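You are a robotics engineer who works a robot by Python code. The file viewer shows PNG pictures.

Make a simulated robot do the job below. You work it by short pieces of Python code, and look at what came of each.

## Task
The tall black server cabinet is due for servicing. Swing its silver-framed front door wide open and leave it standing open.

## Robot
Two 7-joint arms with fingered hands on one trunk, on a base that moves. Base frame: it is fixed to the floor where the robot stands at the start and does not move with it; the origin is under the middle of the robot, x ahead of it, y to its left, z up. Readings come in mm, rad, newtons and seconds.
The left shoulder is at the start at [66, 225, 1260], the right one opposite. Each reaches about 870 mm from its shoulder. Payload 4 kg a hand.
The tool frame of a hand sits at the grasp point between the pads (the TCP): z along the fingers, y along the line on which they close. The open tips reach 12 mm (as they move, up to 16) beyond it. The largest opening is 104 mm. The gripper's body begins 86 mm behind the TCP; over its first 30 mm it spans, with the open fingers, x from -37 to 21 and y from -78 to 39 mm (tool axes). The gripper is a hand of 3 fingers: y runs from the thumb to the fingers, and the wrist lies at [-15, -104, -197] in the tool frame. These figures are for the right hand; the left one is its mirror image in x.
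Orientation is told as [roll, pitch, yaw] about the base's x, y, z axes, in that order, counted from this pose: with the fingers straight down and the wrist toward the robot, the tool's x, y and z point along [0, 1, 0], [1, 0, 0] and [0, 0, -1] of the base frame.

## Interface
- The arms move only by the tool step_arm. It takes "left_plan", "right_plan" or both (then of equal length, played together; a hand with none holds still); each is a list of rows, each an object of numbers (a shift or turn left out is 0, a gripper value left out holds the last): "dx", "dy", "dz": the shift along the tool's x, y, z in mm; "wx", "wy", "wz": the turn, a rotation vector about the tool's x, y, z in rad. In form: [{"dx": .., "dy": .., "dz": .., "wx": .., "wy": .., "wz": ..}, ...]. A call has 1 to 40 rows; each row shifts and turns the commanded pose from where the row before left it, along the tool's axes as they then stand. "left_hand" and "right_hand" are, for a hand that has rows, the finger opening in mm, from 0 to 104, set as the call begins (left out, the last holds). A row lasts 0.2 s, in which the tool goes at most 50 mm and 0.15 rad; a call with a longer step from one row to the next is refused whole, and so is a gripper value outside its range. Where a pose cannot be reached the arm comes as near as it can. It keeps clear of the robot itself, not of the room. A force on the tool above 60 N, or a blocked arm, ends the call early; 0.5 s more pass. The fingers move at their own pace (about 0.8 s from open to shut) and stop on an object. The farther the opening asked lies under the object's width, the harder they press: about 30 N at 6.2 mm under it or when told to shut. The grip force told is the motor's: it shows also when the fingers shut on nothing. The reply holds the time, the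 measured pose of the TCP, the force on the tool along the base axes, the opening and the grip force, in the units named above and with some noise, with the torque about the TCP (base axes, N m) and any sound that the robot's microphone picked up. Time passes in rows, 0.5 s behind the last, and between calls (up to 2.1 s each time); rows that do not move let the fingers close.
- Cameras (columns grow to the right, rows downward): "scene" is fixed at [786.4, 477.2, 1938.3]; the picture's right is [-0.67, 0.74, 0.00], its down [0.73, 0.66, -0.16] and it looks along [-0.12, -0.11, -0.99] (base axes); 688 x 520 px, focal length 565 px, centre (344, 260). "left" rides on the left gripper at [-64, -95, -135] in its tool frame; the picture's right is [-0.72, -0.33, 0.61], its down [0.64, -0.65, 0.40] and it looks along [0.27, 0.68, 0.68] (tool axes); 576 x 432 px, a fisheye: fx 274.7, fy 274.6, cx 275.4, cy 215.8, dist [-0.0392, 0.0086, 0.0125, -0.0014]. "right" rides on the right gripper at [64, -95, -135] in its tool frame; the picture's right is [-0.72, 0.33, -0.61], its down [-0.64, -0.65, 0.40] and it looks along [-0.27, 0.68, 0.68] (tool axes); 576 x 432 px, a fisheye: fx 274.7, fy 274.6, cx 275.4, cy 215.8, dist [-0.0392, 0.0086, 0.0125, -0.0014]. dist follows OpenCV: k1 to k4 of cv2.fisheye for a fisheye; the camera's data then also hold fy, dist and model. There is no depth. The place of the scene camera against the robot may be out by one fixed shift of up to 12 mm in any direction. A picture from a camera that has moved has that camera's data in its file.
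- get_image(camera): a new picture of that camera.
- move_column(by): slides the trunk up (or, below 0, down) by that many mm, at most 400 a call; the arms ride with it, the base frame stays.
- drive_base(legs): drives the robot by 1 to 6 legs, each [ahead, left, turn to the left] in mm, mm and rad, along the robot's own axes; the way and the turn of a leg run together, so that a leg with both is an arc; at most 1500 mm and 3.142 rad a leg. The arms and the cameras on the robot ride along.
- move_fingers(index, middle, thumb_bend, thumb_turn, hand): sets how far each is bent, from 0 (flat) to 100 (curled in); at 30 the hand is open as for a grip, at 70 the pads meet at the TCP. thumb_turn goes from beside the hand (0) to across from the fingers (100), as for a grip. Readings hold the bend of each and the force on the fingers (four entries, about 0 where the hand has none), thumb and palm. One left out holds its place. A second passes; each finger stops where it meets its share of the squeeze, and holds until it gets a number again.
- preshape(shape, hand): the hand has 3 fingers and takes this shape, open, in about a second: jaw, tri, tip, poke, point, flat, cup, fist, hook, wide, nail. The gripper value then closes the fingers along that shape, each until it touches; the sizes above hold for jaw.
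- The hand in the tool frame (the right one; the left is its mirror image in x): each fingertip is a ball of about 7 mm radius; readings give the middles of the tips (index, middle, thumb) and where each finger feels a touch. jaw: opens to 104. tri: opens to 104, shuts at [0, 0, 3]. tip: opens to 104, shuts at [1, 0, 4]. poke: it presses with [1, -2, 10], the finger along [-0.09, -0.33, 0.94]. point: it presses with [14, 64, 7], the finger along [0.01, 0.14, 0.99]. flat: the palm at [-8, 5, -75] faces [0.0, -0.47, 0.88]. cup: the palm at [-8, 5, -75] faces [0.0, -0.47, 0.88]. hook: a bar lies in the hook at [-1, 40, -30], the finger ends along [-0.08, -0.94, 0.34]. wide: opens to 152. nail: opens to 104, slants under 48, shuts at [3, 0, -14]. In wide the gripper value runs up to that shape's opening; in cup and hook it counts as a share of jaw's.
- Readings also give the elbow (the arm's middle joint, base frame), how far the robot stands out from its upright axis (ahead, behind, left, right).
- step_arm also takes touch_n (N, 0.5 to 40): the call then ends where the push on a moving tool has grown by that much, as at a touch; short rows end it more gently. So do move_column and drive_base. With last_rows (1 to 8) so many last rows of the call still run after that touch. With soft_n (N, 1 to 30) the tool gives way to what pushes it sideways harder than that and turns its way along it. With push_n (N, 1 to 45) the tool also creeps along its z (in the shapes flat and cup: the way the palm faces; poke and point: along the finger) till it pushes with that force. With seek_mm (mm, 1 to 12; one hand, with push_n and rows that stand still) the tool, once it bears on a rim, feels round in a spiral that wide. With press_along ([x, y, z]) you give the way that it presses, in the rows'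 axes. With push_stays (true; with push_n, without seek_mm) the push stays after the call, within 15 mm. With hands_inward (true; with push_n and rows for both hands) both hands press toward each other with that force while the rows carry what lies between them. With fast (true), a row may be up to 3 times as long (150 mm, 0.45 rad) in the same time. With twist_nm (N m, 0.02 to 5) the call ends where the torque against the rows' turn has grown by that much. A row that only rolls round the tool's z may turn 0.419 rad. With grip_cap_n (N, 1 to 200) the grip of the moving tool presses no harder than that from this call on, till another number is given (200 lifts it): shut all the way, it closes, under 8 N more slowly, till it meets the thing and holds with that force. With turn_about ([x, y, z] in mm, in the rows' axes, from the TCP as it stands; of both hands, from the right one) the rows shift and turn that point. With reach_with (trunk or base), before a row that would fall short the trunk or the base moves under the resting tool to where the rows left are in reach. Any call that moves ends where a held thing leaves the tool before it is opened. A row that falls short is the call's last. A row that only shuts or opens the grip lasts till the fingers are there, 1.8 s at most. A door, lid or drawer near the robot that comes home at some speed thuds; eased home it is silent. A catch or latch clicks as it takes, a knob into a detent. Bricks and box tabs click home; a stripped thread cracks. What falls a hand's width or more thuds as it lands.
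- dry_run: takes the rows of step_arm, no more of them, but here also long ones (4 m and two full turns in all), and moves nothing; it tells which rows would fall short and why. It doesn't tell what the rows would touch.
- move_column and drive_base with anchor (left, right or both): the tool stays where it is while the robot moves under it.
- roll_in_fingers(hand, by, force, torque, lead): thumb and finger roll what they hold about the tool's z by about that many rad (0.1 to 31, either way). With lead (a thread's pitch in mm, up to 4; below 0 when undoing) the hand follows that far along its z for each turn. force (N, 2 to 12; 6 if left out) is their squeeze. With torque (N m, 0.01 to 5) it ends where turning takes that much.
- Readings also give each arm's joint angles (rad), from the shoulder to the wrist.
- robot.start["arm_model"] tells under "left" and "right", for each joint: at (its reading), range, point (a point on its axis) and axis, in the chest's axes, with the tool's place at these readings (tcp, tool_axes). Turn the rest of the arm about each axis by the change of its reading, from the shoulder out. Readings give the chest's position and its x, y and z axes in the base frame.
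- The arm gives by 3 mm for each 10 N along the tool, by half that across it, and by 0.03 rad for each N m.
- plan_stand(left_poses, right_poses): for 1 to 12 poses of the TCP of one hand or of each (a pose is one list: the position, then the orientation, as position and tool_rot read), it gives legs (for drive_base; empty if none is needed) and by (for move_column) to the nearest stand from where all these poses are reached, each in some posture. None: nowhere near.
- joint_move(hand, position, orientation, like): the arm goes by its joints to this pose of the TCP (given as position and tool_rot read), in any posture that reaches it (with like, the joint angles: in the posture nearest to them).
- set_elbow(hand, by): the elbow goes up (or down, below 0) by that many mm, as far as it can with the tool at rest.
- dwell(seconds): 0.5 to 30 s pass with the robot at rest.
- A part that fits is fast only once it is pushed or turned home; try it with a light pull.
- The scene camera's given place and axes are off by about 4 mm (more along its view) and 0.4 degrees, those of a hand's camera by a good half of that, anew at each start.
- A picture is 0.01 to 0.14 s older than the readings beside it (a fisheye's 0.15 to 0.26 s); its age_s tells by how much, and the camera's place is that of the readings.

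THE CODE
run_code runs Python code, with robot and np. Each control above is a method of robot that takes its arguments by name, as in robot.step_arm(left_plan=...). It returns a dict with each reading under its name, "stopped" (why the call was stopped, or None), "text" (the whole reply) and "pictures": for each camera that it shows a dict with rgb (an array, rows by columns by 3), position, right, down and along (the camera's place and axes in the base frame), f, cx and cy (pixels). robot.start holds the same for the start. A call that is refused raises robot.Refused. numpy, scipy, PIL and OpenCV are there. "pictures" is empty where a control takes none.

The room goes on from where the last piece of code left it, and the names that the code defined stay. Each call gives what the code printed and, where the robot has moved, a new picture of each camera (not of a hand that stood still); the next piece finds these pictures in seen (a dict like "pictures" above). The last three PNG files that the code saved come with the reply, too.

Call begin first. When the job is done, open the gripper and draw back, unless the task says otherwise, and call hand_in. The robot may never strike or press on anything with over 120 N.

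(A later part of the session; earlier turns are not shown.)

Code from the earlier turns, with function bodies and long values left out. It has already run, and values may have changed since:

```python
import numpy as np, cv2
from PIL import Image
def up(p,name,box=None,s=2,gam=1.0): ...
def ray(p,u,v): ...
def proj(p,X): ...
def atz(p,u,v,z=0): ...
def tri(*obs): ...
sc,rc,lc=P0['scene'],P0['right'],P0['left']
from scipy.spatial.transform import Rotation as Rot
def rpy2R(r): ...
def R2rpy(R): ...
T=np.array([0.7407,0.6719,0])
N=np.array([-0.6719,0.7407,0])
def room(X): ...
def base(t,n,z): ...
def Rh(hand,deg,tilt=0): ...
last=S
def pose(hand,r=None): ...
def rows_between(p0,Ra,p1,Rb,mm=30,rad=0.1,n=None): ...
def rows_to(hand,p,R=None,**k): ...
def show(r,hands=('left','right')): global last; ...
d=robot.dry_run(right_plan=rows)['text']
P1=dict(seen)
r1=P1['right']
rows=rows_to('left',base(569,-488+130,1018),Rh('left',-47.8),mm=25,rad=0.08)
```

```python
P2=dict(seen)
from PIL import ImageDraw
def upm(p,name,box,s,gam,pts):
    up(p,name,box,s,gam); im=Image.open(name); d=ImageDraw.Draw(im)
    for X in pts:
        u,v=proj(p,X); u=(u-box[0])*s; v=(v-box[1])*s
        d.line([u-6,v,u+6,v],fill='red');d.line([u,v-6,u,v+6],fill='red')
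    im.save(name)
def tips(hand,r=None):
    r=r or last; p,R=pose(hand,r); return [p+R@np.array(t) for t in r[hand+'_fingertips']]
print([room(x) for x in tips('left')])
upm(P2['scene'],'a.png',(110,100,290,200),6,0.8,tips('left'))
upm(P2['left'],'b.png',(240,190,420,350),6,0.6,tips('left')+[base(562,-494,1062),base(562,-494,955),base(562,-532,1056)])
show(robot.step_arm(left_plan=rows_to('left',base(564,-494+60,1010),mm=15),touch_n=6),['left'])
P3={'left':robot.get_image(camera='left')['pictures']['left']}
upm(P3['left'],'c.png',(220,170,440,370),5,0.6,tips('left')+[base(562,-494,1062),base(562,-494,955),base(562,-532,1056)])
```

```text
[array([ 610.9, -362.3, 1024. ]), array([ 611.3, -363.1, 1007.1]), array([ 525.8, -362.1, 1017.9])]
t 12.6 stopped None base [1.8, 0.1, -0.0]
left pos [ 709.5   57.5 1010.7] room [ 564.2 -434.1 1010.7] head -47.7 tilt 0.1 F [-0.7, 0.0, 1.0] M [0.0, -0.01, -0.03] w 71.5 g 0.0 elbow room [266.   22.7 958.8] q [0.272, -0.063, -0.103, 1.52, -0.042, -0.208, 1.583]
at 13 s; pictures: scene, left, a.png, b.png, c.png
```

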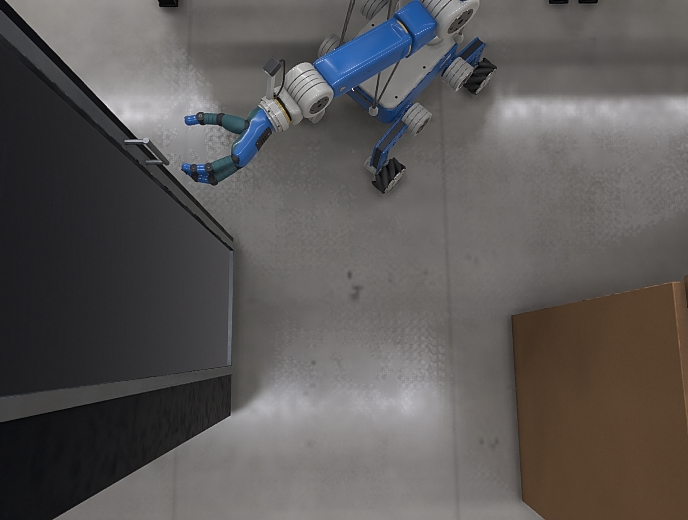

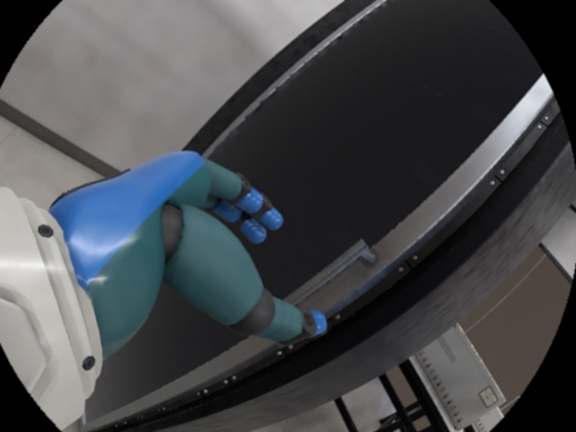

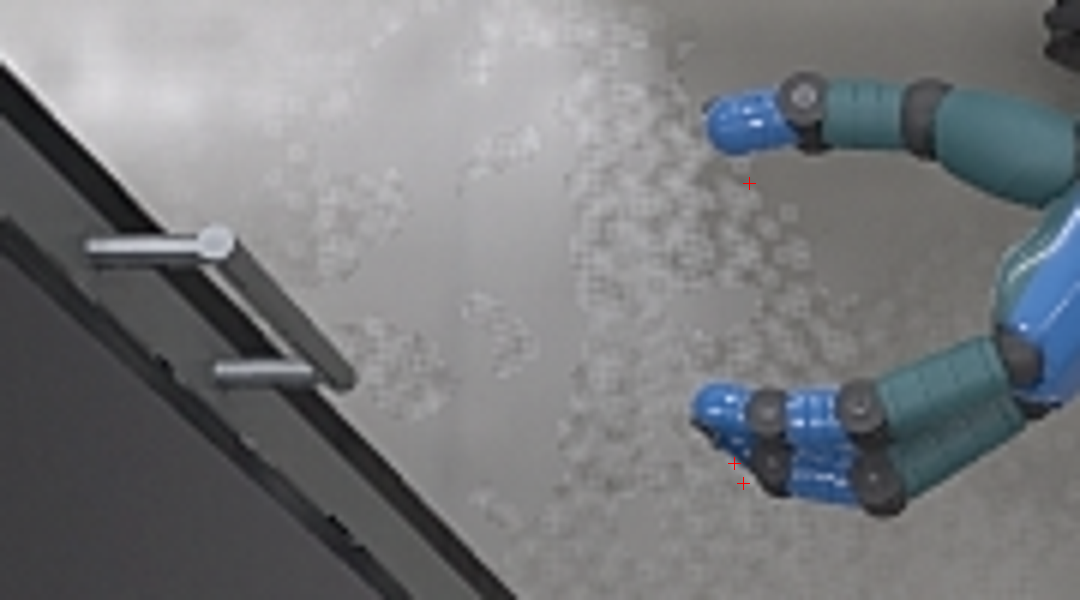

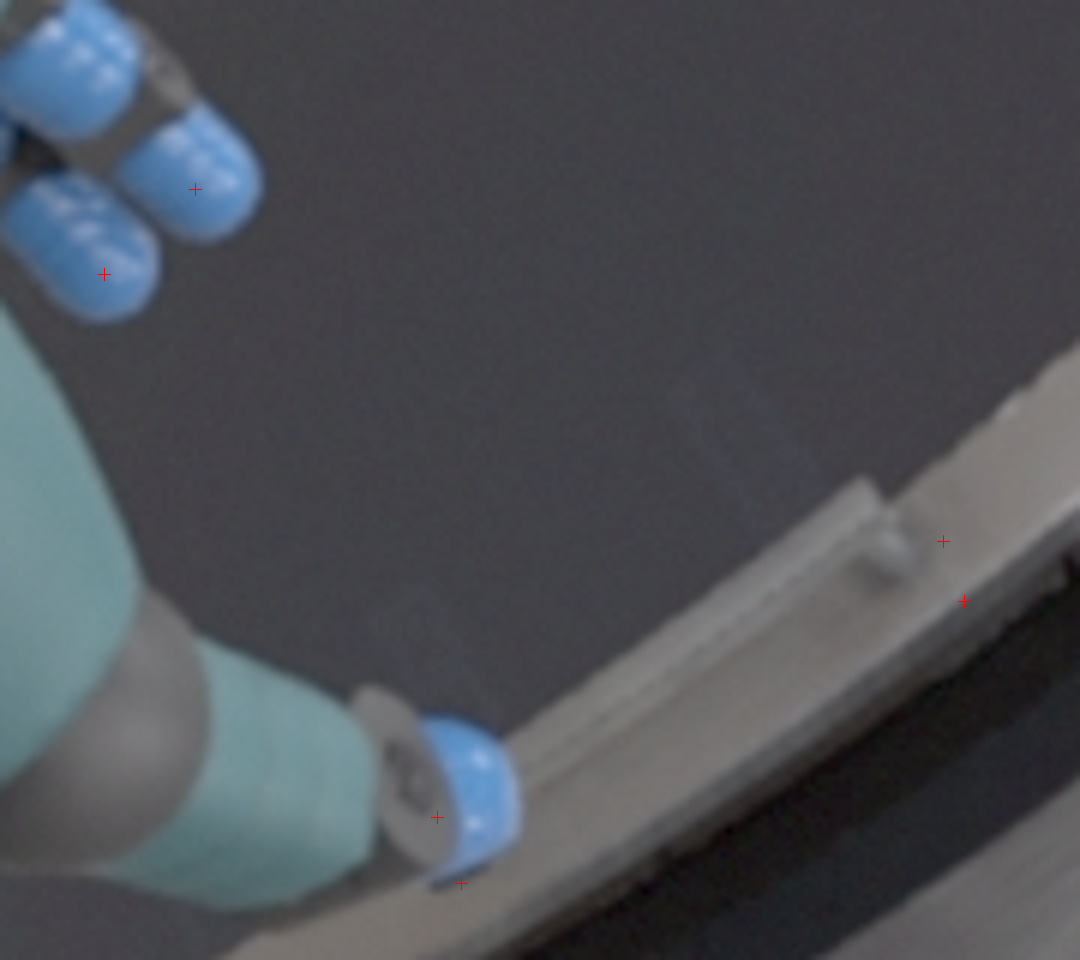

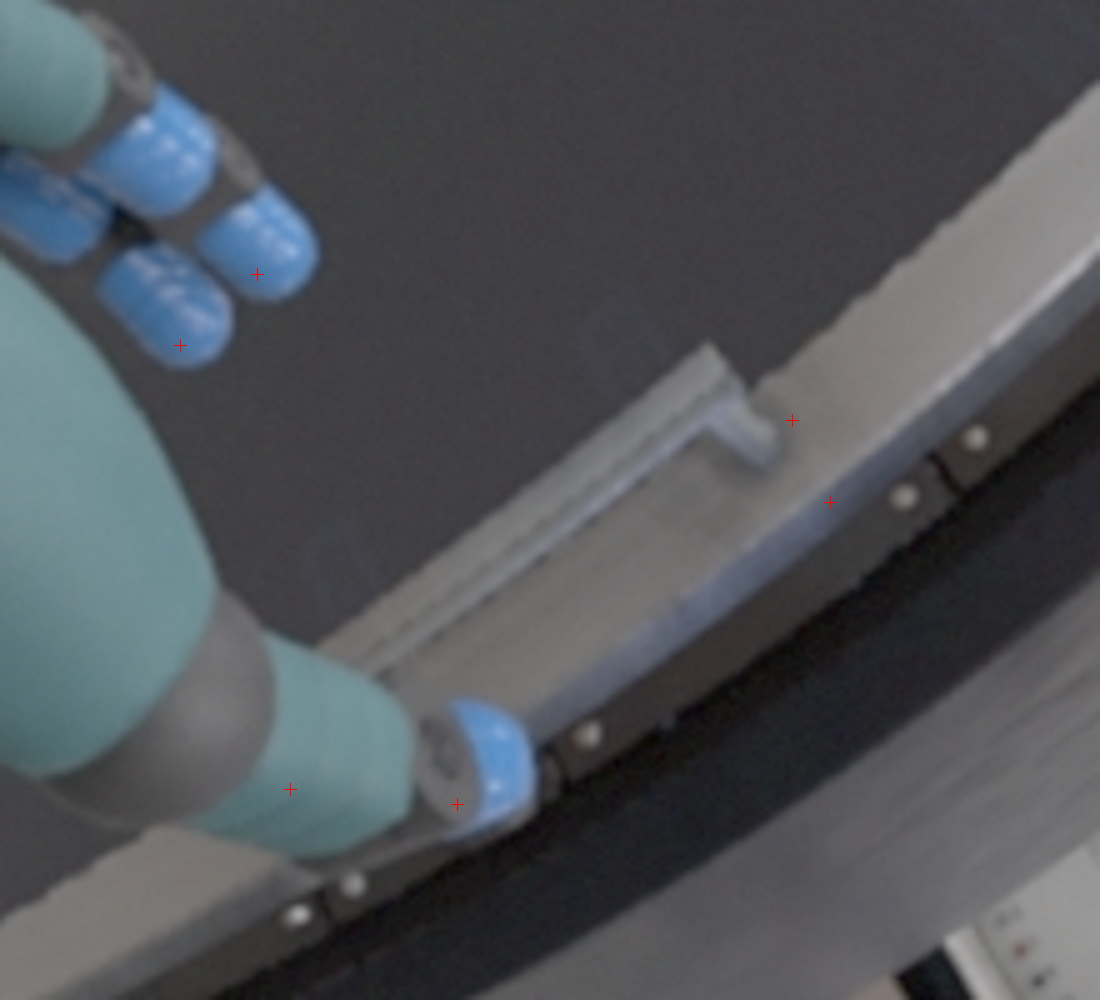

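```python
scc=dict(sc); scc['position']=sc['position']+T*16+N*4
l2,l3=P2['left'],P3['left']
X,e=tri((scc,146,140.5),(l2,240+872/6,190+492/6),(l3,220+724/5,170+362/5),(r1,140+503/8,265/8),(rc,200+555/9,215+262/9));print('top',room(X),np.array(e))
X,e=tri((l3,220+724/5,170+362/5),(scc,146,140.5));print('top',room(X),np.array(e))
X,e=tri((scc,124.2,141.7),(l3,220+765/5,170+445/5),(r1,140+652/8,322/8),(rc,200+705/9,215+285/9));print('post base',room(X),np.array(e))
X,e=tri((scc,145.8,162.5),(r1,140+442/8,633/8),(rc,200+400/9,215+440/9));print('bot post base',room(X),np.array(e))
def atn(p,u,v,n):
    o,d=ray(p,u,v); return room(o+d*(n-o@N)/(d@N))
print('far edge door',atn(scc,0,421.5,-527),atn(scc,231,374.5,-527),'inner',atn(scc,0,397,-527))
print('near edge',atn(scc,110,116,-527),atn(l3,220+850/5,170+462/5,-527))
```

```text
top [ 576.1 -495.6 1055.4] [1.7 2.5 4.  6.2 0.4]
top [ 576.7 -493.8 1059.1] [1.1 1.1]
post base [ 575.2 -533.1 1050.4] [0.7 4.8 2.7 2.4]
bot post base [ 574.2 -534.5  947.7] [1.1 1.2 0.1]
far edge door [ 988.5 -527.  1333.7] [ 984.3 -527.   122.2] inner [ 963.5 -527.  1337.9]
near edge [ 562.5 -527.  1125.5] [ 563.8 -527.  1063.4]
at 13 s; pictures: none, as the robot has not moved
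```

```python
show(robot.step_arm(left_plan=rows_to('left',base(576.5,-450,1002),Rh('left',-47.8),mm=10),left_hand=55),['left'])
show(robot.step_arm(left_plan=rows_to('left',base(576.5,-501.5,1002),Rh('left',-47.8),mm=8),touch_n=5),['left'])
g={c:robot.get_image(camera=c)['pictures'][c] for c in ('left','scene','right')}
up(g['scene'],'a.png',(100,90,260,200),6,0.8)
upm(g['left'],'b.png',(200,160,400,360),5,0.6,tips('left')+[base(576.5,-494.5,1058),base(576.5,-494.5,943)])
up(g['right'],'c.png',(110,0,270,130),6,0.8)
```

```text
t 13.7 stopped None base [1.8, 0.1, -0.0]
left pos [ 729.2   54.7 1003.5] room [ 576.9 -449.4 1003.5] head -47.8 tilt -0.4 F [0.2, 0.1, -0.3] M [0.03, 0.0, 0.0] w 47.9 g 0.0 elbow room [284.6  10.  964.8] q [0.335, -0.045, -0.105, 1.414, -0.154, -0.157, 1.735]
t 16.4 stopped None base [1.8, 0.1, -0.0]
left pos [763.2  16.4 999.1] room [ 576.3 -500.6  999.1] head -47.8 tilt 0.2 F [0.2, -0.6, 0.9] M [0.01, -0.01, 0.0] w 54.4 g 0.0 elbow room [285.4 -37.7 990.4] q [0.473, -0.148, -0.021, 1.204, -0.346, -0.091, 1.82]
at 16 s; pictures: scene, left, a.png, b.png, c.png
```

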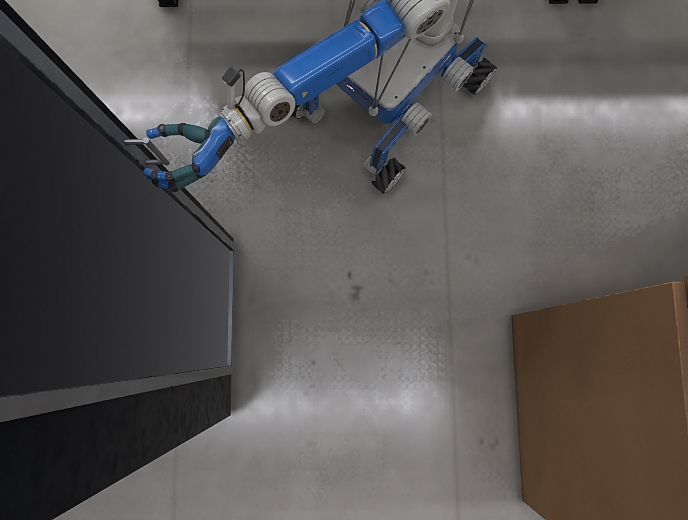

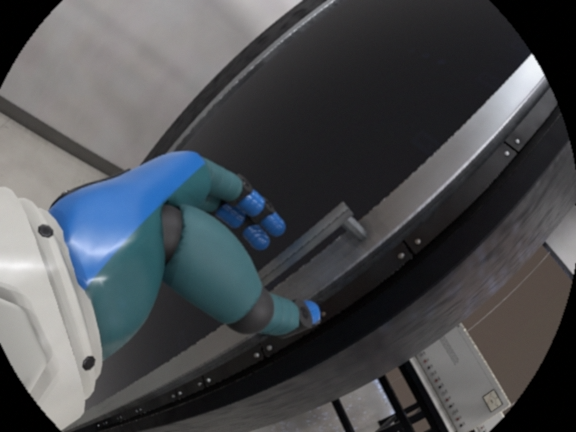

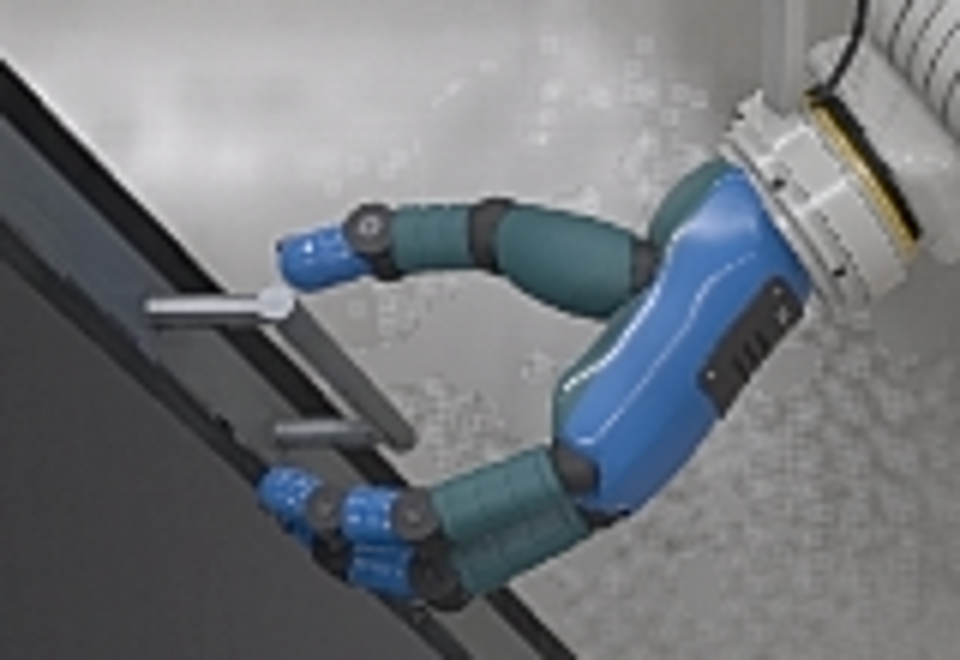

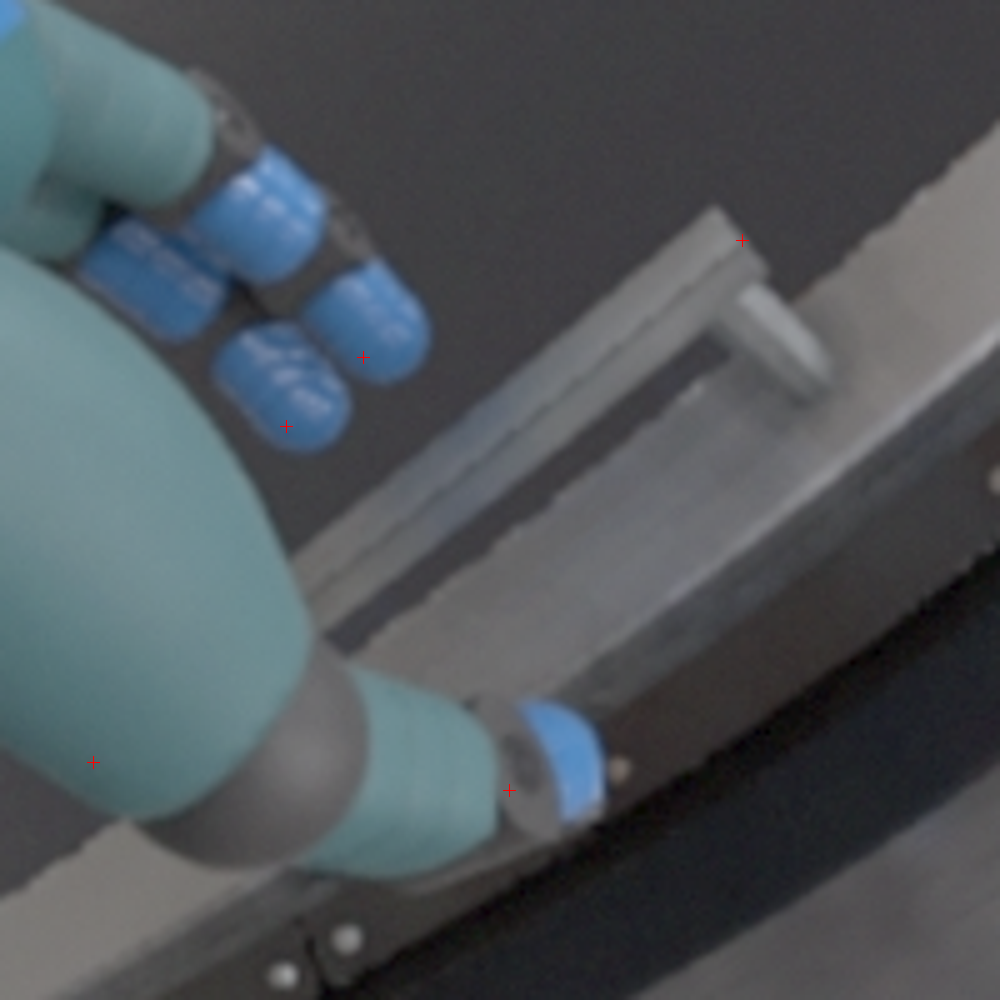

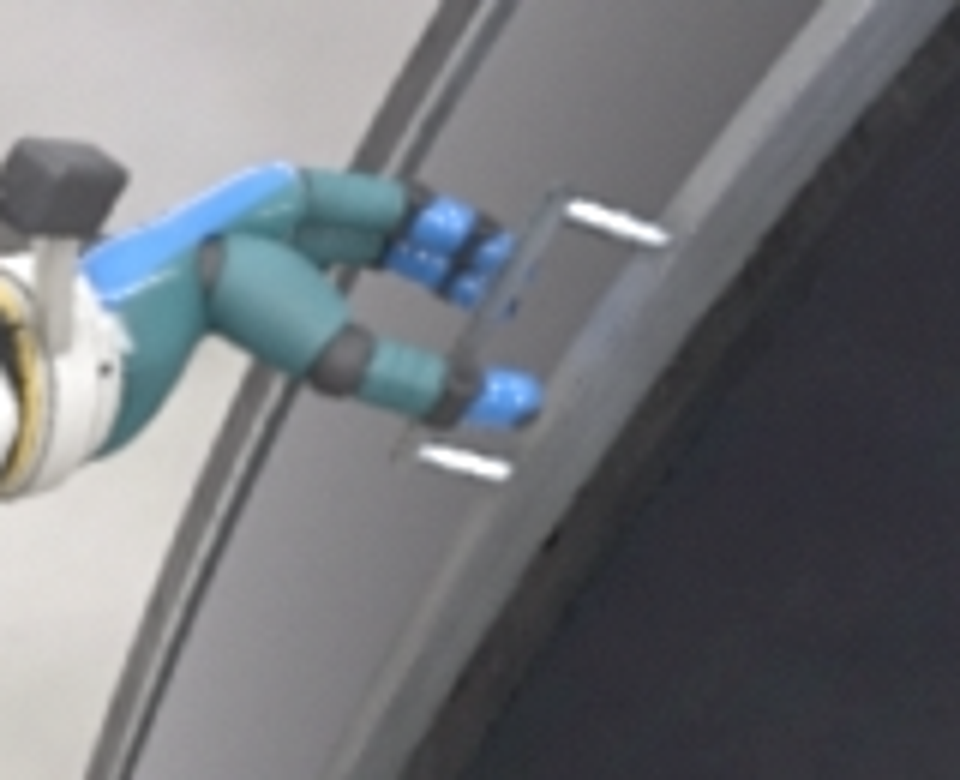

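```python
r=robot.step_arm(left_plan=[{}]*6,left_hand=0)
print(r['text']);show(r,['left'])
H=base(988,-540,0)
def arc(hand,H,deg,n,rotfrac=1.0):
    p,R=pose(hand);rows=[]
    a=-np.radians(deg)/n
    Q=Rot.from_euler('z',a).as_matrix();Qr=Rot.from_euler('z',a*rotfrac).as_matrix()
    for i in range(n):
        p1=H+Q@(p-H);R1=Qr@R
        rows+=rows_between(p,R,p1,R1,n=1);p,R=p1,R1
    return rows
for d in (50,65,80):
    print(d,robot.dry_run(left_plan=arc('left',H,d,20))['text'])
up(robot.get_image(camera='scene')['pictures']['scene'],'a.png',(100,90,260,200),6,0.8)
```

```text
clock: 19.7
left_position: [763.6, 13.9, 999.9]
left_tool_rot: [-1.567, 0.005, 0.738]
left_force: [-0.7, -2.5, 0.5]
left_mean force: [-0.12, -0.8, 0.01]
left_moment: [-0.09, 0.03, 0.04]
left_gripper_width: 0.0
left_grasp_force: 30.2
left_shape: jaw
left_bend: [70.0, 73.0, 70.0, 100.0]
left_finger forces: [13.4, 0.1, 0.0, 0.1, 32.8, 0.0]
left_fingertips: [[-5.9, 1.7, 3.8], [10.6, -2.8, 0.6], [0.4, -6.8, 3.6]]
left_touch: [[-6.3, 3.9, -10.6], -, [0.7, -4.6, -5.8]]
left_joint angles: [0.475, -0.152, -0.017, 1.201, -0.346, -0.091, 1.822]
left_elbow: [240.1, 162.2, 990.2]
right_position: [438.5, -232.8, 1118.9]
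right_tool_rot: [0.0, 0.0, 0.0]
right_force: [0.6, -0.2, 1.2]
right_mean force: [0.01, -0.17, 0.02]
right_moment: [0.03, 0.01, -0.03]
right_gripper_width: 103.6
right_grasp_force: 0.1
right_shape: jaw
right_bend: [30.0, 30.0, 30.0, 97.0]
right_finger forces: [0.1, 0.1, 0.0, 0.0, 0.0, 0.0]
right_fingertips: [[5.6, 58.0, 3.4], [-10.9, 59.2, 4.3], [0.0, -58.3, 2.2]]
right_joint angles: [0.749, 1.545, -0.508, 2.515, -1.974, 1.398, -1.934]
right_elbow: [180.7, -529.4, 1290.2]
left joints allow a turn about the tool's z of: [0.175, -2.618]
trunk travel left (down, up): [-675.0, 265.0]
robot x, y, heading: [1.8, 0.1, -0.0]
stands out: [779.0, 334.0, 301.0, 595.0]
chest position: [2.7, -4.4, 1259.8]
chest axes: [[1.0, 0.0, -0.0021], [0.0, 1.0, 0.0025], [0.0021, -0.0025, 1.0]]
t 19.7 stopped None base [1.8, 0.1, -0.0]
left pos [763.6  13.9 999.9] room [ 574.9 -502.8  999.9] head -47.7 tilt 0.2 F [-0.7, -2.5, 0.5] M [-0.09, 0.03, 0.04] w 0.0 g 30.2 elbow room [286.8 -41.2 990.2] q [0.475, -0.152, -0.017, 1.201, -0.346, -0.091, 1.822]
50 left hand would fall short: row 18, 19, 20 (row 18: the arm is stretched; short by 7.0 mm and 0.017 rad; the last pose is in reach with the trunk moved by -150.0 mm; with reach_with the robot looks for a place from which the rows are in reach)
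left fingertips at the last pose, as now bent (base frame): [[692.0, 355.0, 1006.0], [687.0, 359.0, 989.0], [684.0, 358.0, 1000.0]]
65 left hand would fall short: row 14, 15, 16, 17, 18, 19, 20 (row 14: the arm is stretched; short by 11.0 mm and 0.017 rad; no clear posture reaches the last pose from here; it does with the base 141.0 mm ahead and 141.0 to the left and the trunk moved by -150.0; with reach_with the robot looks for a place from which the rows are in reach)
left fingertips at the last pose, as now bent (base frame): [[730.0, 457.0, 1007.0], [726.0, 462.0, 990.0], [723.0, 462.0, 1001.0]]
80 left hand would fall short: row 12, 13, 14, 15, 16, 17, 18, 19, 20 (row 12: the arm is stretched; short by 29.0 mm and 0.07 rad; no clear posture reaches the last pose from here; it does with the base 318.0 mm ahead and 318.0 to the left; with reach_with the robot looks for a place from which the rows are in reach)
left fingertips at the last pose, as now bent (base frame): [[791.0, 544.0, 1008.0], [789.0, 549.0, 991.0], [786.0, 550.0, 1002.0]]
at 20 s; pictures: scene, left, a.png
```

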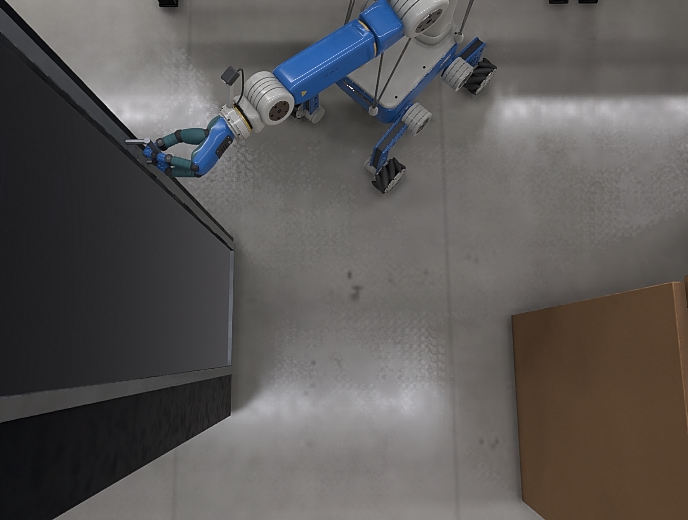

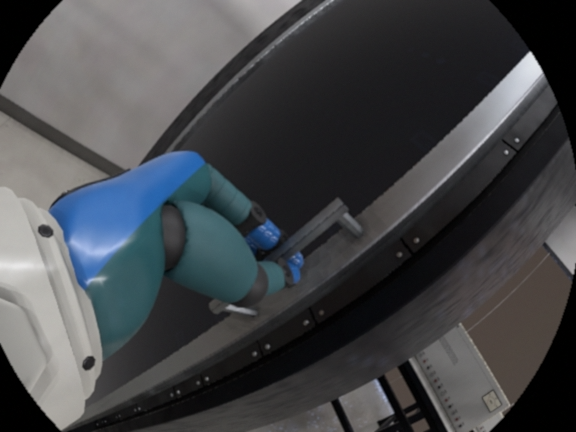

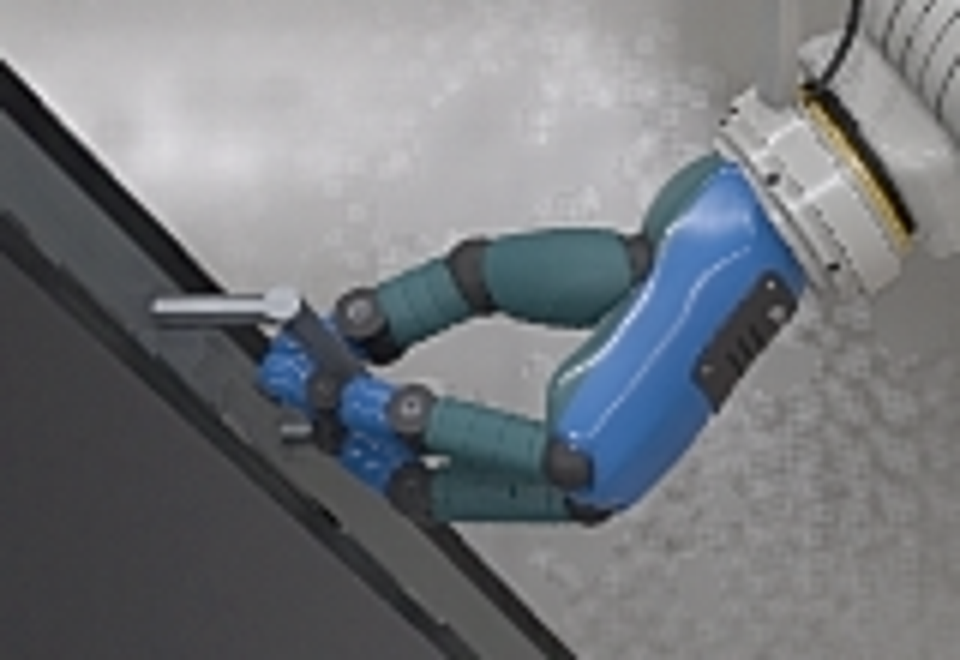

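```python
log=[]
def pull(deg,n,rotfrac=1.0,**k):
    r=robot.step_arm(left_plan=arc('left',H,deg,n,rotfrac),**k);show(r,['left'])
    p,R=pose('left');d=room(p-H)
    print('  angle %.1f radius %.1f'%(np.degrees(np.arctan2(d[1],-d[0])),np.hypot(d[0],d[1])),'Froom',room(r['left_force']),r['left_finger forces'],r.get('left_touch'))
    log.append((p,np.array(r['left_force'])))
    return r
r=pull(4,8,touch_n=25)
print(r['text'][-500:])
```

```text
t 21.7 stopped None base [1.7, 0.1, -0.0]
left pos [ 745.6   37.2 1000. ] room [ 577.3 -473.4 1000. ] head -51.6 tilt 0.2 F [-3.6, -3.0, 0.0] M [-0.06, 0.02, 0.09] w 0.0 g 30.2 elbow room [325.   10.4 980.6] q [0.428, 0.066, -0.225, 1.306, -0.375, -0.138, 2.121]
  angle 9.2 radius 416.2 Froom [-4.7  0.2  0. ] [11.6, 0.1, 0.0, 0.1, 37.2, 0.1] [[-6.8, 2.7, -11.0], None, [0.0, -5.2, -4.8]]
, 0.0, 0.0]
right_fingertips: [[5.6, 58.0, 3.4], [-10.9, 59.2, 4.3], [0.0, -58.3, 2.2]]
right_joint angles: [0.749, 1.545, -0.506, 2.513, -1.972, 1.398, -1.936]
right_elbow: [182.5, -528.1, 1289.8]
left joints allow a turn about the tool's z of: [1.222, -2.618]
trunk travel left (down, up): [-675.0, 265.0]
robot x, y, heading: [1.7, 0.1, -0.0]
stands out: [764.0, 334.0, 301.0, 594.0]
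chest position: [2.4, -2.8, 1258.9]
chest axes: [[1.0, 0.0, -0.0016], [0.0, 1.0, 0.0021], [0.0016, -0.0021, 1.0]]
at 22 s; pictures: scene, left
```

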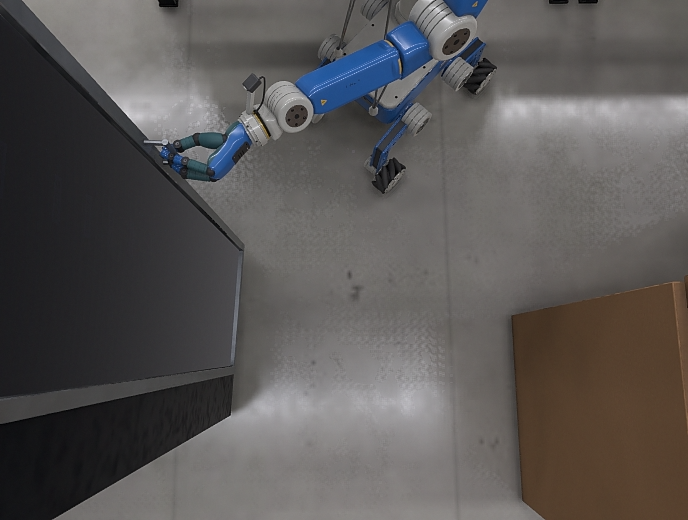

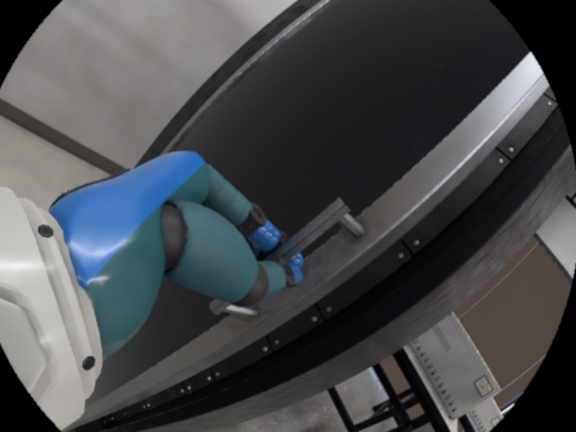

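```python
def relax():
    p,R=pose('left');u=p-H;u[2]=0;u/=np.linalg.norm(u)
    f=np.array(last['left_force'])@u
    if abs(f)>2.5:
        d=R.T@(u*np.clip(f*0.3,-3,3))
        r=robot.step_arm(left_plan=[dict(dx=d[0],dy=d[1],dz=d[2]),{},{}]);show(r,[])
        print('  relaxed',f,'->',np.array(r['left_mean force'])@u)
        log.append((pose('left')[0],np.array(r['left_mean force'])))
H=base(988,-533,0)
for i in range(4):
    relax()
    r=pull(5,6,touch_n=15)
    if r['stopped']:break
```

```text
t 22.4 stopped None base [1.8, 0.1, -0.0]
  relaxed 4.661722056846434 -> 3.161947905857108
t 24.2 stopped None base [1.8, 0.1, -0.0]
left pos [ 724.8   68.2 1001.1] room [ 582.7 -436.5 1001.1] head -56.4 tilt 0.1 F [-4.2, -4.0, -0.2] M [-0.09, 0.02, 0.08] w 0.0 g 29.8 elbow room [363.8  64.2 982.9] q [0.4, 0.283, -0.36, 1.398, -0.208, -0.115, 2.185]
  angle 13.4 radius 416.7 Froom [-5.8 -0.1 -0.2] [11.9, 0.0, 0.0, 0.1, 37.7, 0.0] [[-7.8, 2.8, -11.9], None, [0.4, -3.9, -5.1]]
t 24.9 stopped None base [1.8, 0.1, -0.0]
  relaxed 5.607844813352079 -> 3.1872409009799316
t 26.8 stopped None base [1.8, 0.1, -0.0]
left pos [ 707.    99.9 1001.1] room [ 590.8 -401.  1001.1] head -61.8 tilt 0.2 F [-5.9, -3.2, -0.4] M [-0.03, 0.02, 0.1] w 0.0 g 29.9 elbow room [ 402.2  106.6 1004.5] q [0.396, 0.48, -0.461, 1.438, -0.082, -0.028, 2.25]
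  angle 18.4 radius 418.6 Froom [-6.5  1.6 -0.4] [11.9, 0.0, 0.1, 0.0, 38.9, 0.0] [[-6.6, 1.8, -11.1], None, [0.3, -5.6, -4.3]]
t 27.7 stopped None base [1.8, 0.1, -0.0]
  relaxed 6.6899047888082475 -> 3.912706098302499
t 29.5 stopped None base [1.8, 0.1, -0.0]
left pos [ 691.8  131.8 1001. ] room [ 601.  -367.2 1001. ] head -66.7 tilt 0.2 F [-8.3, -3.3, 0.4] M [0.0, 0.03, 0.13] w 0.0 g 30.2 elbow room [ 432.9  145.9 1031.3] q [0.405, 0.649, -0.546, 1.447, 0.01, 0.087, 2.323]
  angle 23.2 radius 421.1 Froom [-8.4  3.1  0.4] [10.8, 0.0, 0.0, 0.1, 40.0, 0.0] [[-6.9, 2.1, -12.4], None, [0.1, -4.7, -5.8]]
t 30.4 stopped None base [1.8, 0.1, -0.0]
  relaxed 8.922324447726947 -> 5.08732968310641
t 32.2 stopped None base [1.8, 0.1, -0.0]
left pos [ 677.8  165.9 1002.1] room [ 613.5 -332.5 1002.1] head -72.1 tilt 0.2 F [-11.9, -5.2, -0.1] M [-0.06, 0.05, 0.13] w 0.0 g 30.0 elbow room [ 450.6  165.9 1057.5] q [0.422, 0.771, -0.599, 1.405, -0.056, 0.251, 2.499]
  angle 28.2 radius 424.9 Froom [-12.3   4.1  -0.1] [10.7, 0.1, 0.0, 0.1, 43.0, 0.0] [[-7.7, 1.5, -12.5], None, [0.1, -6.8, -4.5]]
at 32 s; pictures: scene, left
```

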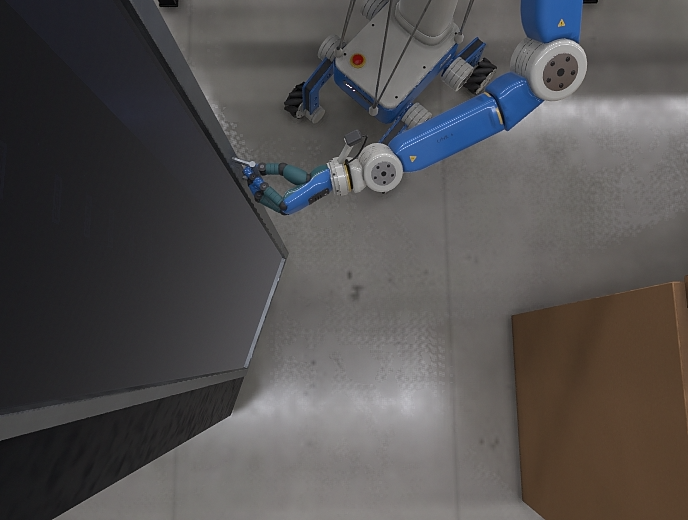

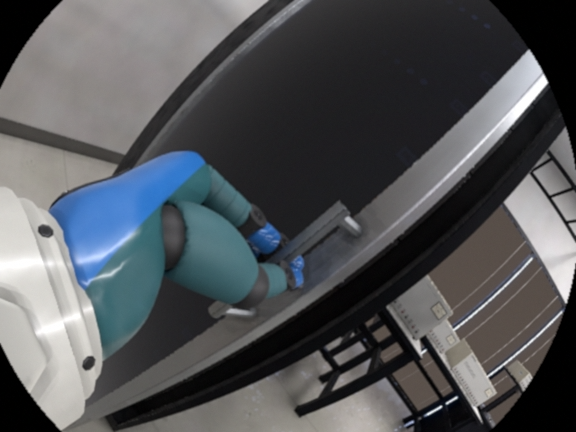

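```python
from scipy.optimize import least_squares
pts=[np.array([763.6,13.9,1000])]+[p for p,f in log]; fs=[np.array([-0.1,-0.8,0])]+[f for p,f in log]
def res(x):
    c=base(x[0],x[1],0);out=[]
    for p,f in zip(pts,fs):
        u=p-c;u[2]=0;rr=np.linalg.norm(u);u/=rr
        out.append(rr+x[3]*(f@u)-x[2])
    return np.array(out+[(x[3]-0.45)*5,(x[1]+545)/30])
o=least_squares(res,[1100,-540,520,0.4]);print(o.x,o.fun)
s=dict(seen['scene']);s['position']=scc['position']
for nm,uv in dict(far0=(231,415),a=(245,369),b=(287,258)).items(): print(nm,room(atz(s,*uv,z=20)),room(atz(s,*uv,z=120)))
up(seen['scene'],'a.png',(150,200,330,440),5,0.6)
```

```text
[1138.5 -534.1  565.3    0.2] [-0.6  0.5 -0.   0.5  0.1  0.1 -0.4 -0.2 -0.4  0.3 -1.1  0.4]
far0 [1118.6 -542.8   20. ] [1108.2 -523.4  120. ]
a [ 970. -501.   20.] [ 967.3 -483.7  120. ]
b [ 594.7 -367.1   20. ] [ 611.6 -356.9  120. ]
at 32 s; pictures: a.png
```

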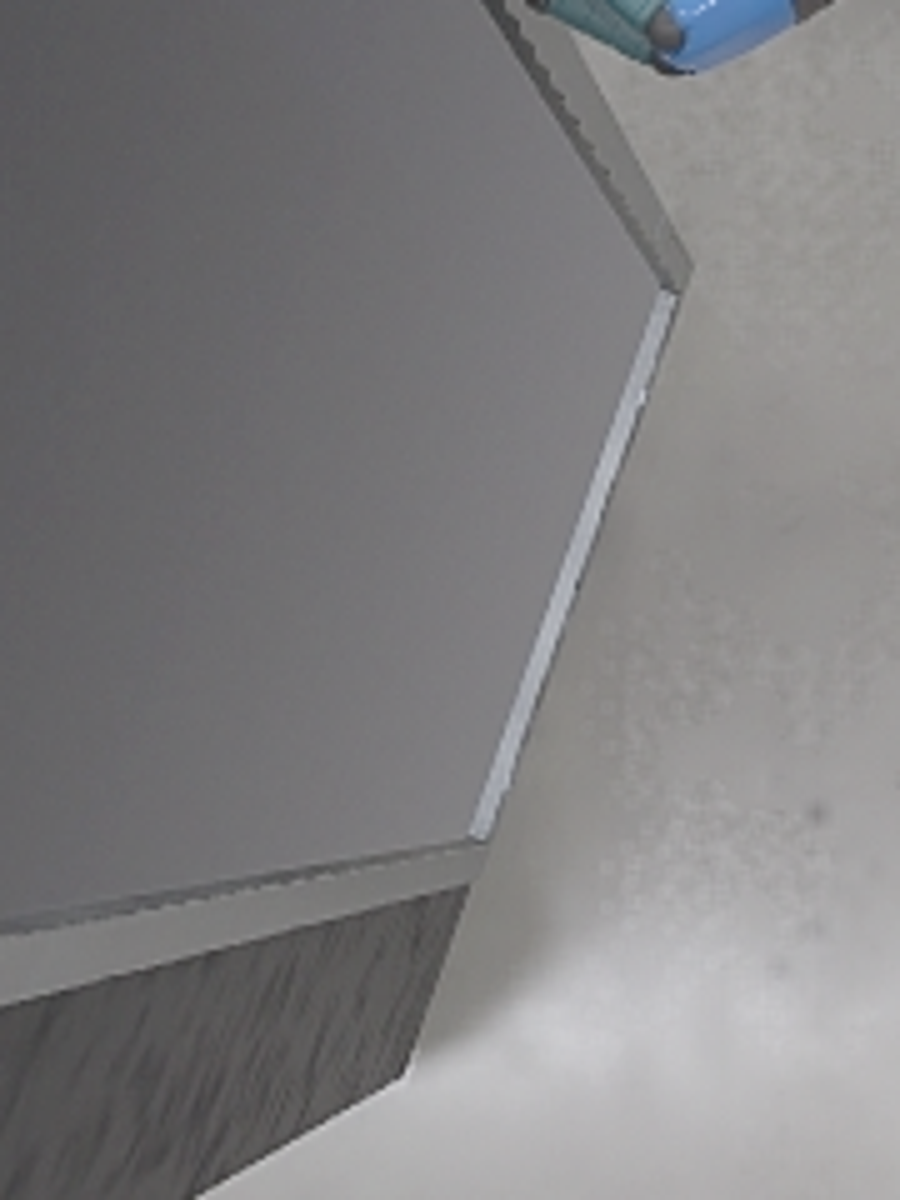

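```python
H=base(1118,-543,0)
relax();relax();relax()
for d,rf in ((30,0),(30,.3),(40,0),(40,.2),(50,0)):
    print(d,rf,robot.dry_run(left_plan=arc('left',H,d,20,rf))['text'].split('\n')[0])
r=pull(5,8,0.0,touch_n=15)
```

```text
t 32.9 stopped None base [1.8, 0.1, -0.0]
  relaxed 12.954281749633706 -> 8.163162219214172
t 33.6 stopped None base [1.8, 0.1, -0.0]
  relaxed 7.055808658026917 -> 4.734997636216367
t 34.3 stopped None base [1.8, 0.1, -0.0]
  relaxed 2.770578456374219 -> 3.0940446871242733
30 0 every row is in reach
30 0.3 left hand would fall short: row 20 (row 20: the arm is stretched; short by 16.0 mm and 0.0 rad; the last pose is in reach with the trunk moved by -50.0 mm; with reach_with the robot looks for a place from which the rows are in reach)
40 0 left hand would fall short: row 17, 18, 19, 20 (row 17: the arm is stretched; short by 12.0 mm and 0.0 rad; the last pose is in reach with the trunk moved by -250.0 mm; with reach_with the robot looks for a place from which the rows are in reach)
40 0.2 left hand would fall short: row 16, 17, 18, 19, 20 (row 16: the arm is stretched; short by 21.0 mm and 0.0 rad; no clear posture reaches the last pose from here; it does with the base 71.0 mm ahead and 71.0 to the left and the trunk moved by -150.0; with reach_with the robot looks for a place from which the rows are in reach)
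50 0 left hand would fall short: row 14, 15, 16, 17, 18, 19, 20 (row 14: the arm is stretched; short by 23.0 mm and 0.0 rad; no clear posture reaches the last pose from here; it does with the base 141.0 mm ahead and 141.0 to the left and the trunk moved by -150.0; with reach_with the robot looks for a place from which the rows are in reach)
t 36.8 stopped None base [1.8, 0.1, -0.0]
left pos [661.5 213.7 999.9] room [ 633.6 -286.2  999.9] head -71.9 tilt 0.3 F [-2.3, -0.6, 0.0] M [-0.04, 0.09, -0.03] w 0.0 g 30.3 elbow room [ 449.9  201.  1068.3] q [0.358, 0.871, -0.569, 1.429, -0.017, 0.326, 2.512]
  angle 27.9 radius 548.4 Froom [-2.1  1.1  0. ] [13.4, 0.0, 0.0, 0.0, 34.9, 0.1] [[-7.7, 2.2, -12.6], None, [0.8, -4.6, -4.0]]
at 37 s; pictures: scene, left
```

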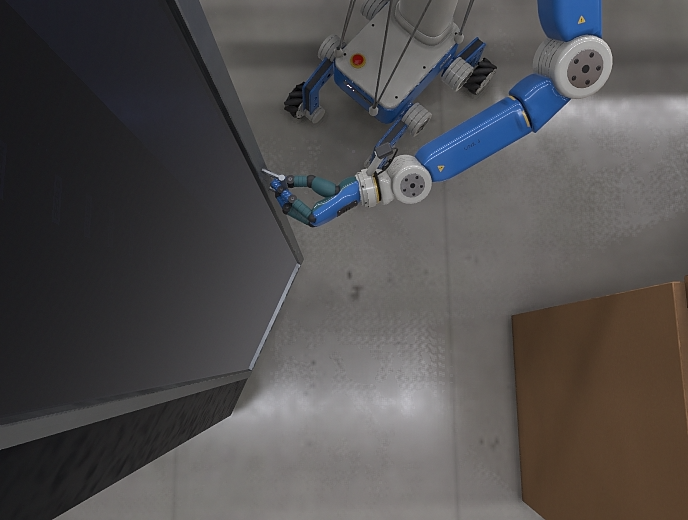

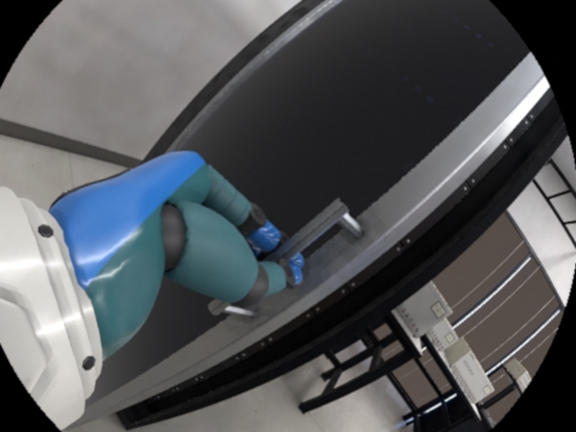

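```python
for i in range(4):
    relax()
    r=pull(6,8,0.0,touch_n=15)
    if r['stopped']:break
print(last['left_elbow'],last['stands out'])
```

```text
t 39.6 stopped None base [1.8, 0.1, -0.0]
left pos [ 651.1  270.9 1000.7] room [ 664.3 -236.8 1000.7] head -71.9 tilt 0.3 F [-1.7, -0.9, 0.7] M [-0.1, 0.03, 0.05] w 0.0 g 30.0 elbow room [ 453.5  222.4 1083.2] q [0.325, 0.956, -0.55, 1.374, 0.021, 0.45, 2.534]
  angle 34.0 radius 547.5 Froom [-1.9  0.5  0.7] [11.6, 0.1, 0.0, 0.0, 34.6, 0.0] [[-7.4, 1.8, -11.5], None, [0.2, -4.8, -4.1]]
t 43.0 stopped None base [1.8, 0.1, -0.0]
left pos [ 646.6  327.6 1000.7] room [ 699.1 -191.8 1000.7] head -71.9 tilt 0.3 F [0.0, 0.7, -0.5] M [-0.05, 0.06, -0.03] w 0.0 g 29.8 elbow room [ 458.8  235.3 1101.7] q [0.326, 1.021, -0.555, 1.26, 0.044, 0.595, 2.567]
  angle 40.0 radius 546.8 Froom [ 0.5  0.5 -0.5] [11.2, 0.0, 0.0, 0.0, 0.0, 0.1] [[-7.1, 2.4, -13.2], None, None]
t 45.6 stopped None base [1.8, 0.1, -0.0]
left pos [ 646.8  383.2 1001.6] room [ 736.6 -150.7 1001.6] head -72.0 tilt 0.1 F [2.2, -0.2, -0.6] M [-0.06, 0.06, -0.06] w 0.0 g 30.4 elbow room [ 469.3  231.9 1117.8] q [0.377, 1.047, -0.583, 1.072, 0.045, 0.768, 2.615]
  angle 45.8 radius 547.2 Froom [ 1.5 -1.6 -0.6] [11.0, 0.0, 0.0, 0.1, 0.0, 0.1] [[-7.4, 4.2, -14.7], None, None]
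t 48.4 stopped None base [1.8, 0.1, -0.0]
left pos [ 654.6  439.7 1000.9] room [ 780.3 -114.1 1000.9] head -72.1 tilt 0.2 F [4.7, -0.9, -0.3] M [-0.01, 0.09, -0.06] w 0.0 g 30.2 elbow room [ 484.8  200.5 1119.4] q [0.504, 1.014, -0.641, 0.749, 0.012, 0.995, 2.672]
  angle 51.8 radius 546.0 Froom [ 2.9 -3.8 -0.3] [13.2, 0.1, 0.1, 0.0, 0.1, 0.0] [[-7.3, 2.8, -15.1], None, None]
[224.3, 474.2, 1119.4] [686.0, 333.0, 658.0, 592.0]
at 48 s; pictures: scene, left
```

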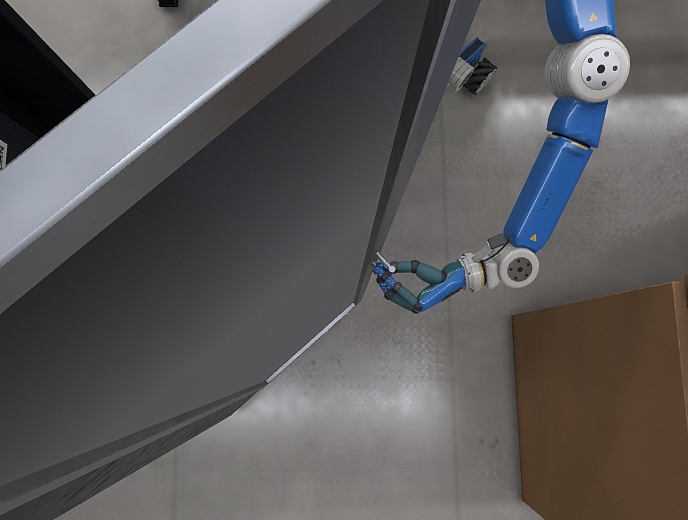

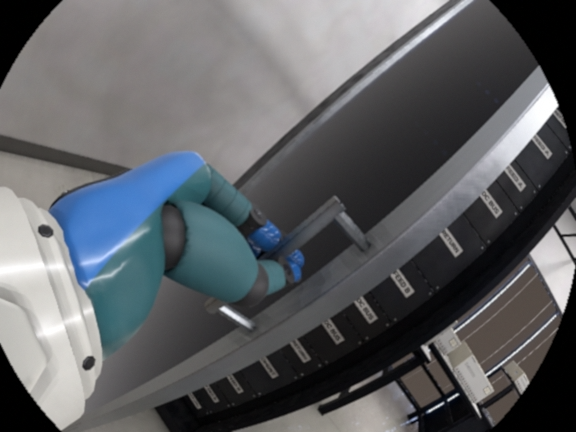

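```python
relax()
show(robot.step_arm(left_plan=[{}]*6,left_hand=36),['left'])
print(robot.dry_run(left_plan=[dict(dz=-10,dy=-1.5)]*6)['text'].split('\n')[0])
show(robot.step_arm(left_plan=[dict(dz=-8,dy=-1.0)]*6,touch_n=6),['left'])
a=robot.get_image(camera='scene')['pictures']['scene']
robot.dwell(seconds=3)
b=robot.get_image(camera='scene')['pictures']['scene']
Image.fromarray(np.hstack([a['rgb'][200:420,230:480],b['rgb'][200:420,230:480]])).resize((1500,660),Image.BICUBIC).save('a.png')
```

```text
t 49.1 stopped None base [1.8, 0.1, -0.0]
  relaxed -4.784209079315538 -> -3.0738466107322004
t 51.5 stopped None base [1.8, 0.1, -0.0]
left pos [ 653.7  439.5 1001.7] room [ 779.5 -113.7 1001.7] head -72.0 tilt 0.2 F [0.1, 0.3, 0.5] M [0.0, 0.0, 0.0] w 35.8 g 0.1 elbow room [ 485.8  202.4 1120.1] q [0.504, 1.012, -0.639, 0.749, 0.012, 0.991, 2.669]
every row is in reach
t 53.9 stopped None base [1.8, 0.1, -0.0]
left pos [ 634.1  485.1 1002.1] room [ 795.6  -66.7 1002.1] head -72.0 tilt 0.2 F [-0.7, 0.7, 0.3] M [0.03, -0.02, 0.01] w 35.8 g 0.1 elbow room [ 489.6  191.4 1124.1] q [0.546, 1.004, -0.654, 0.541, 0.002, 1.168, 2.69]
at 57 s; pictures: scene, left, a.png
```

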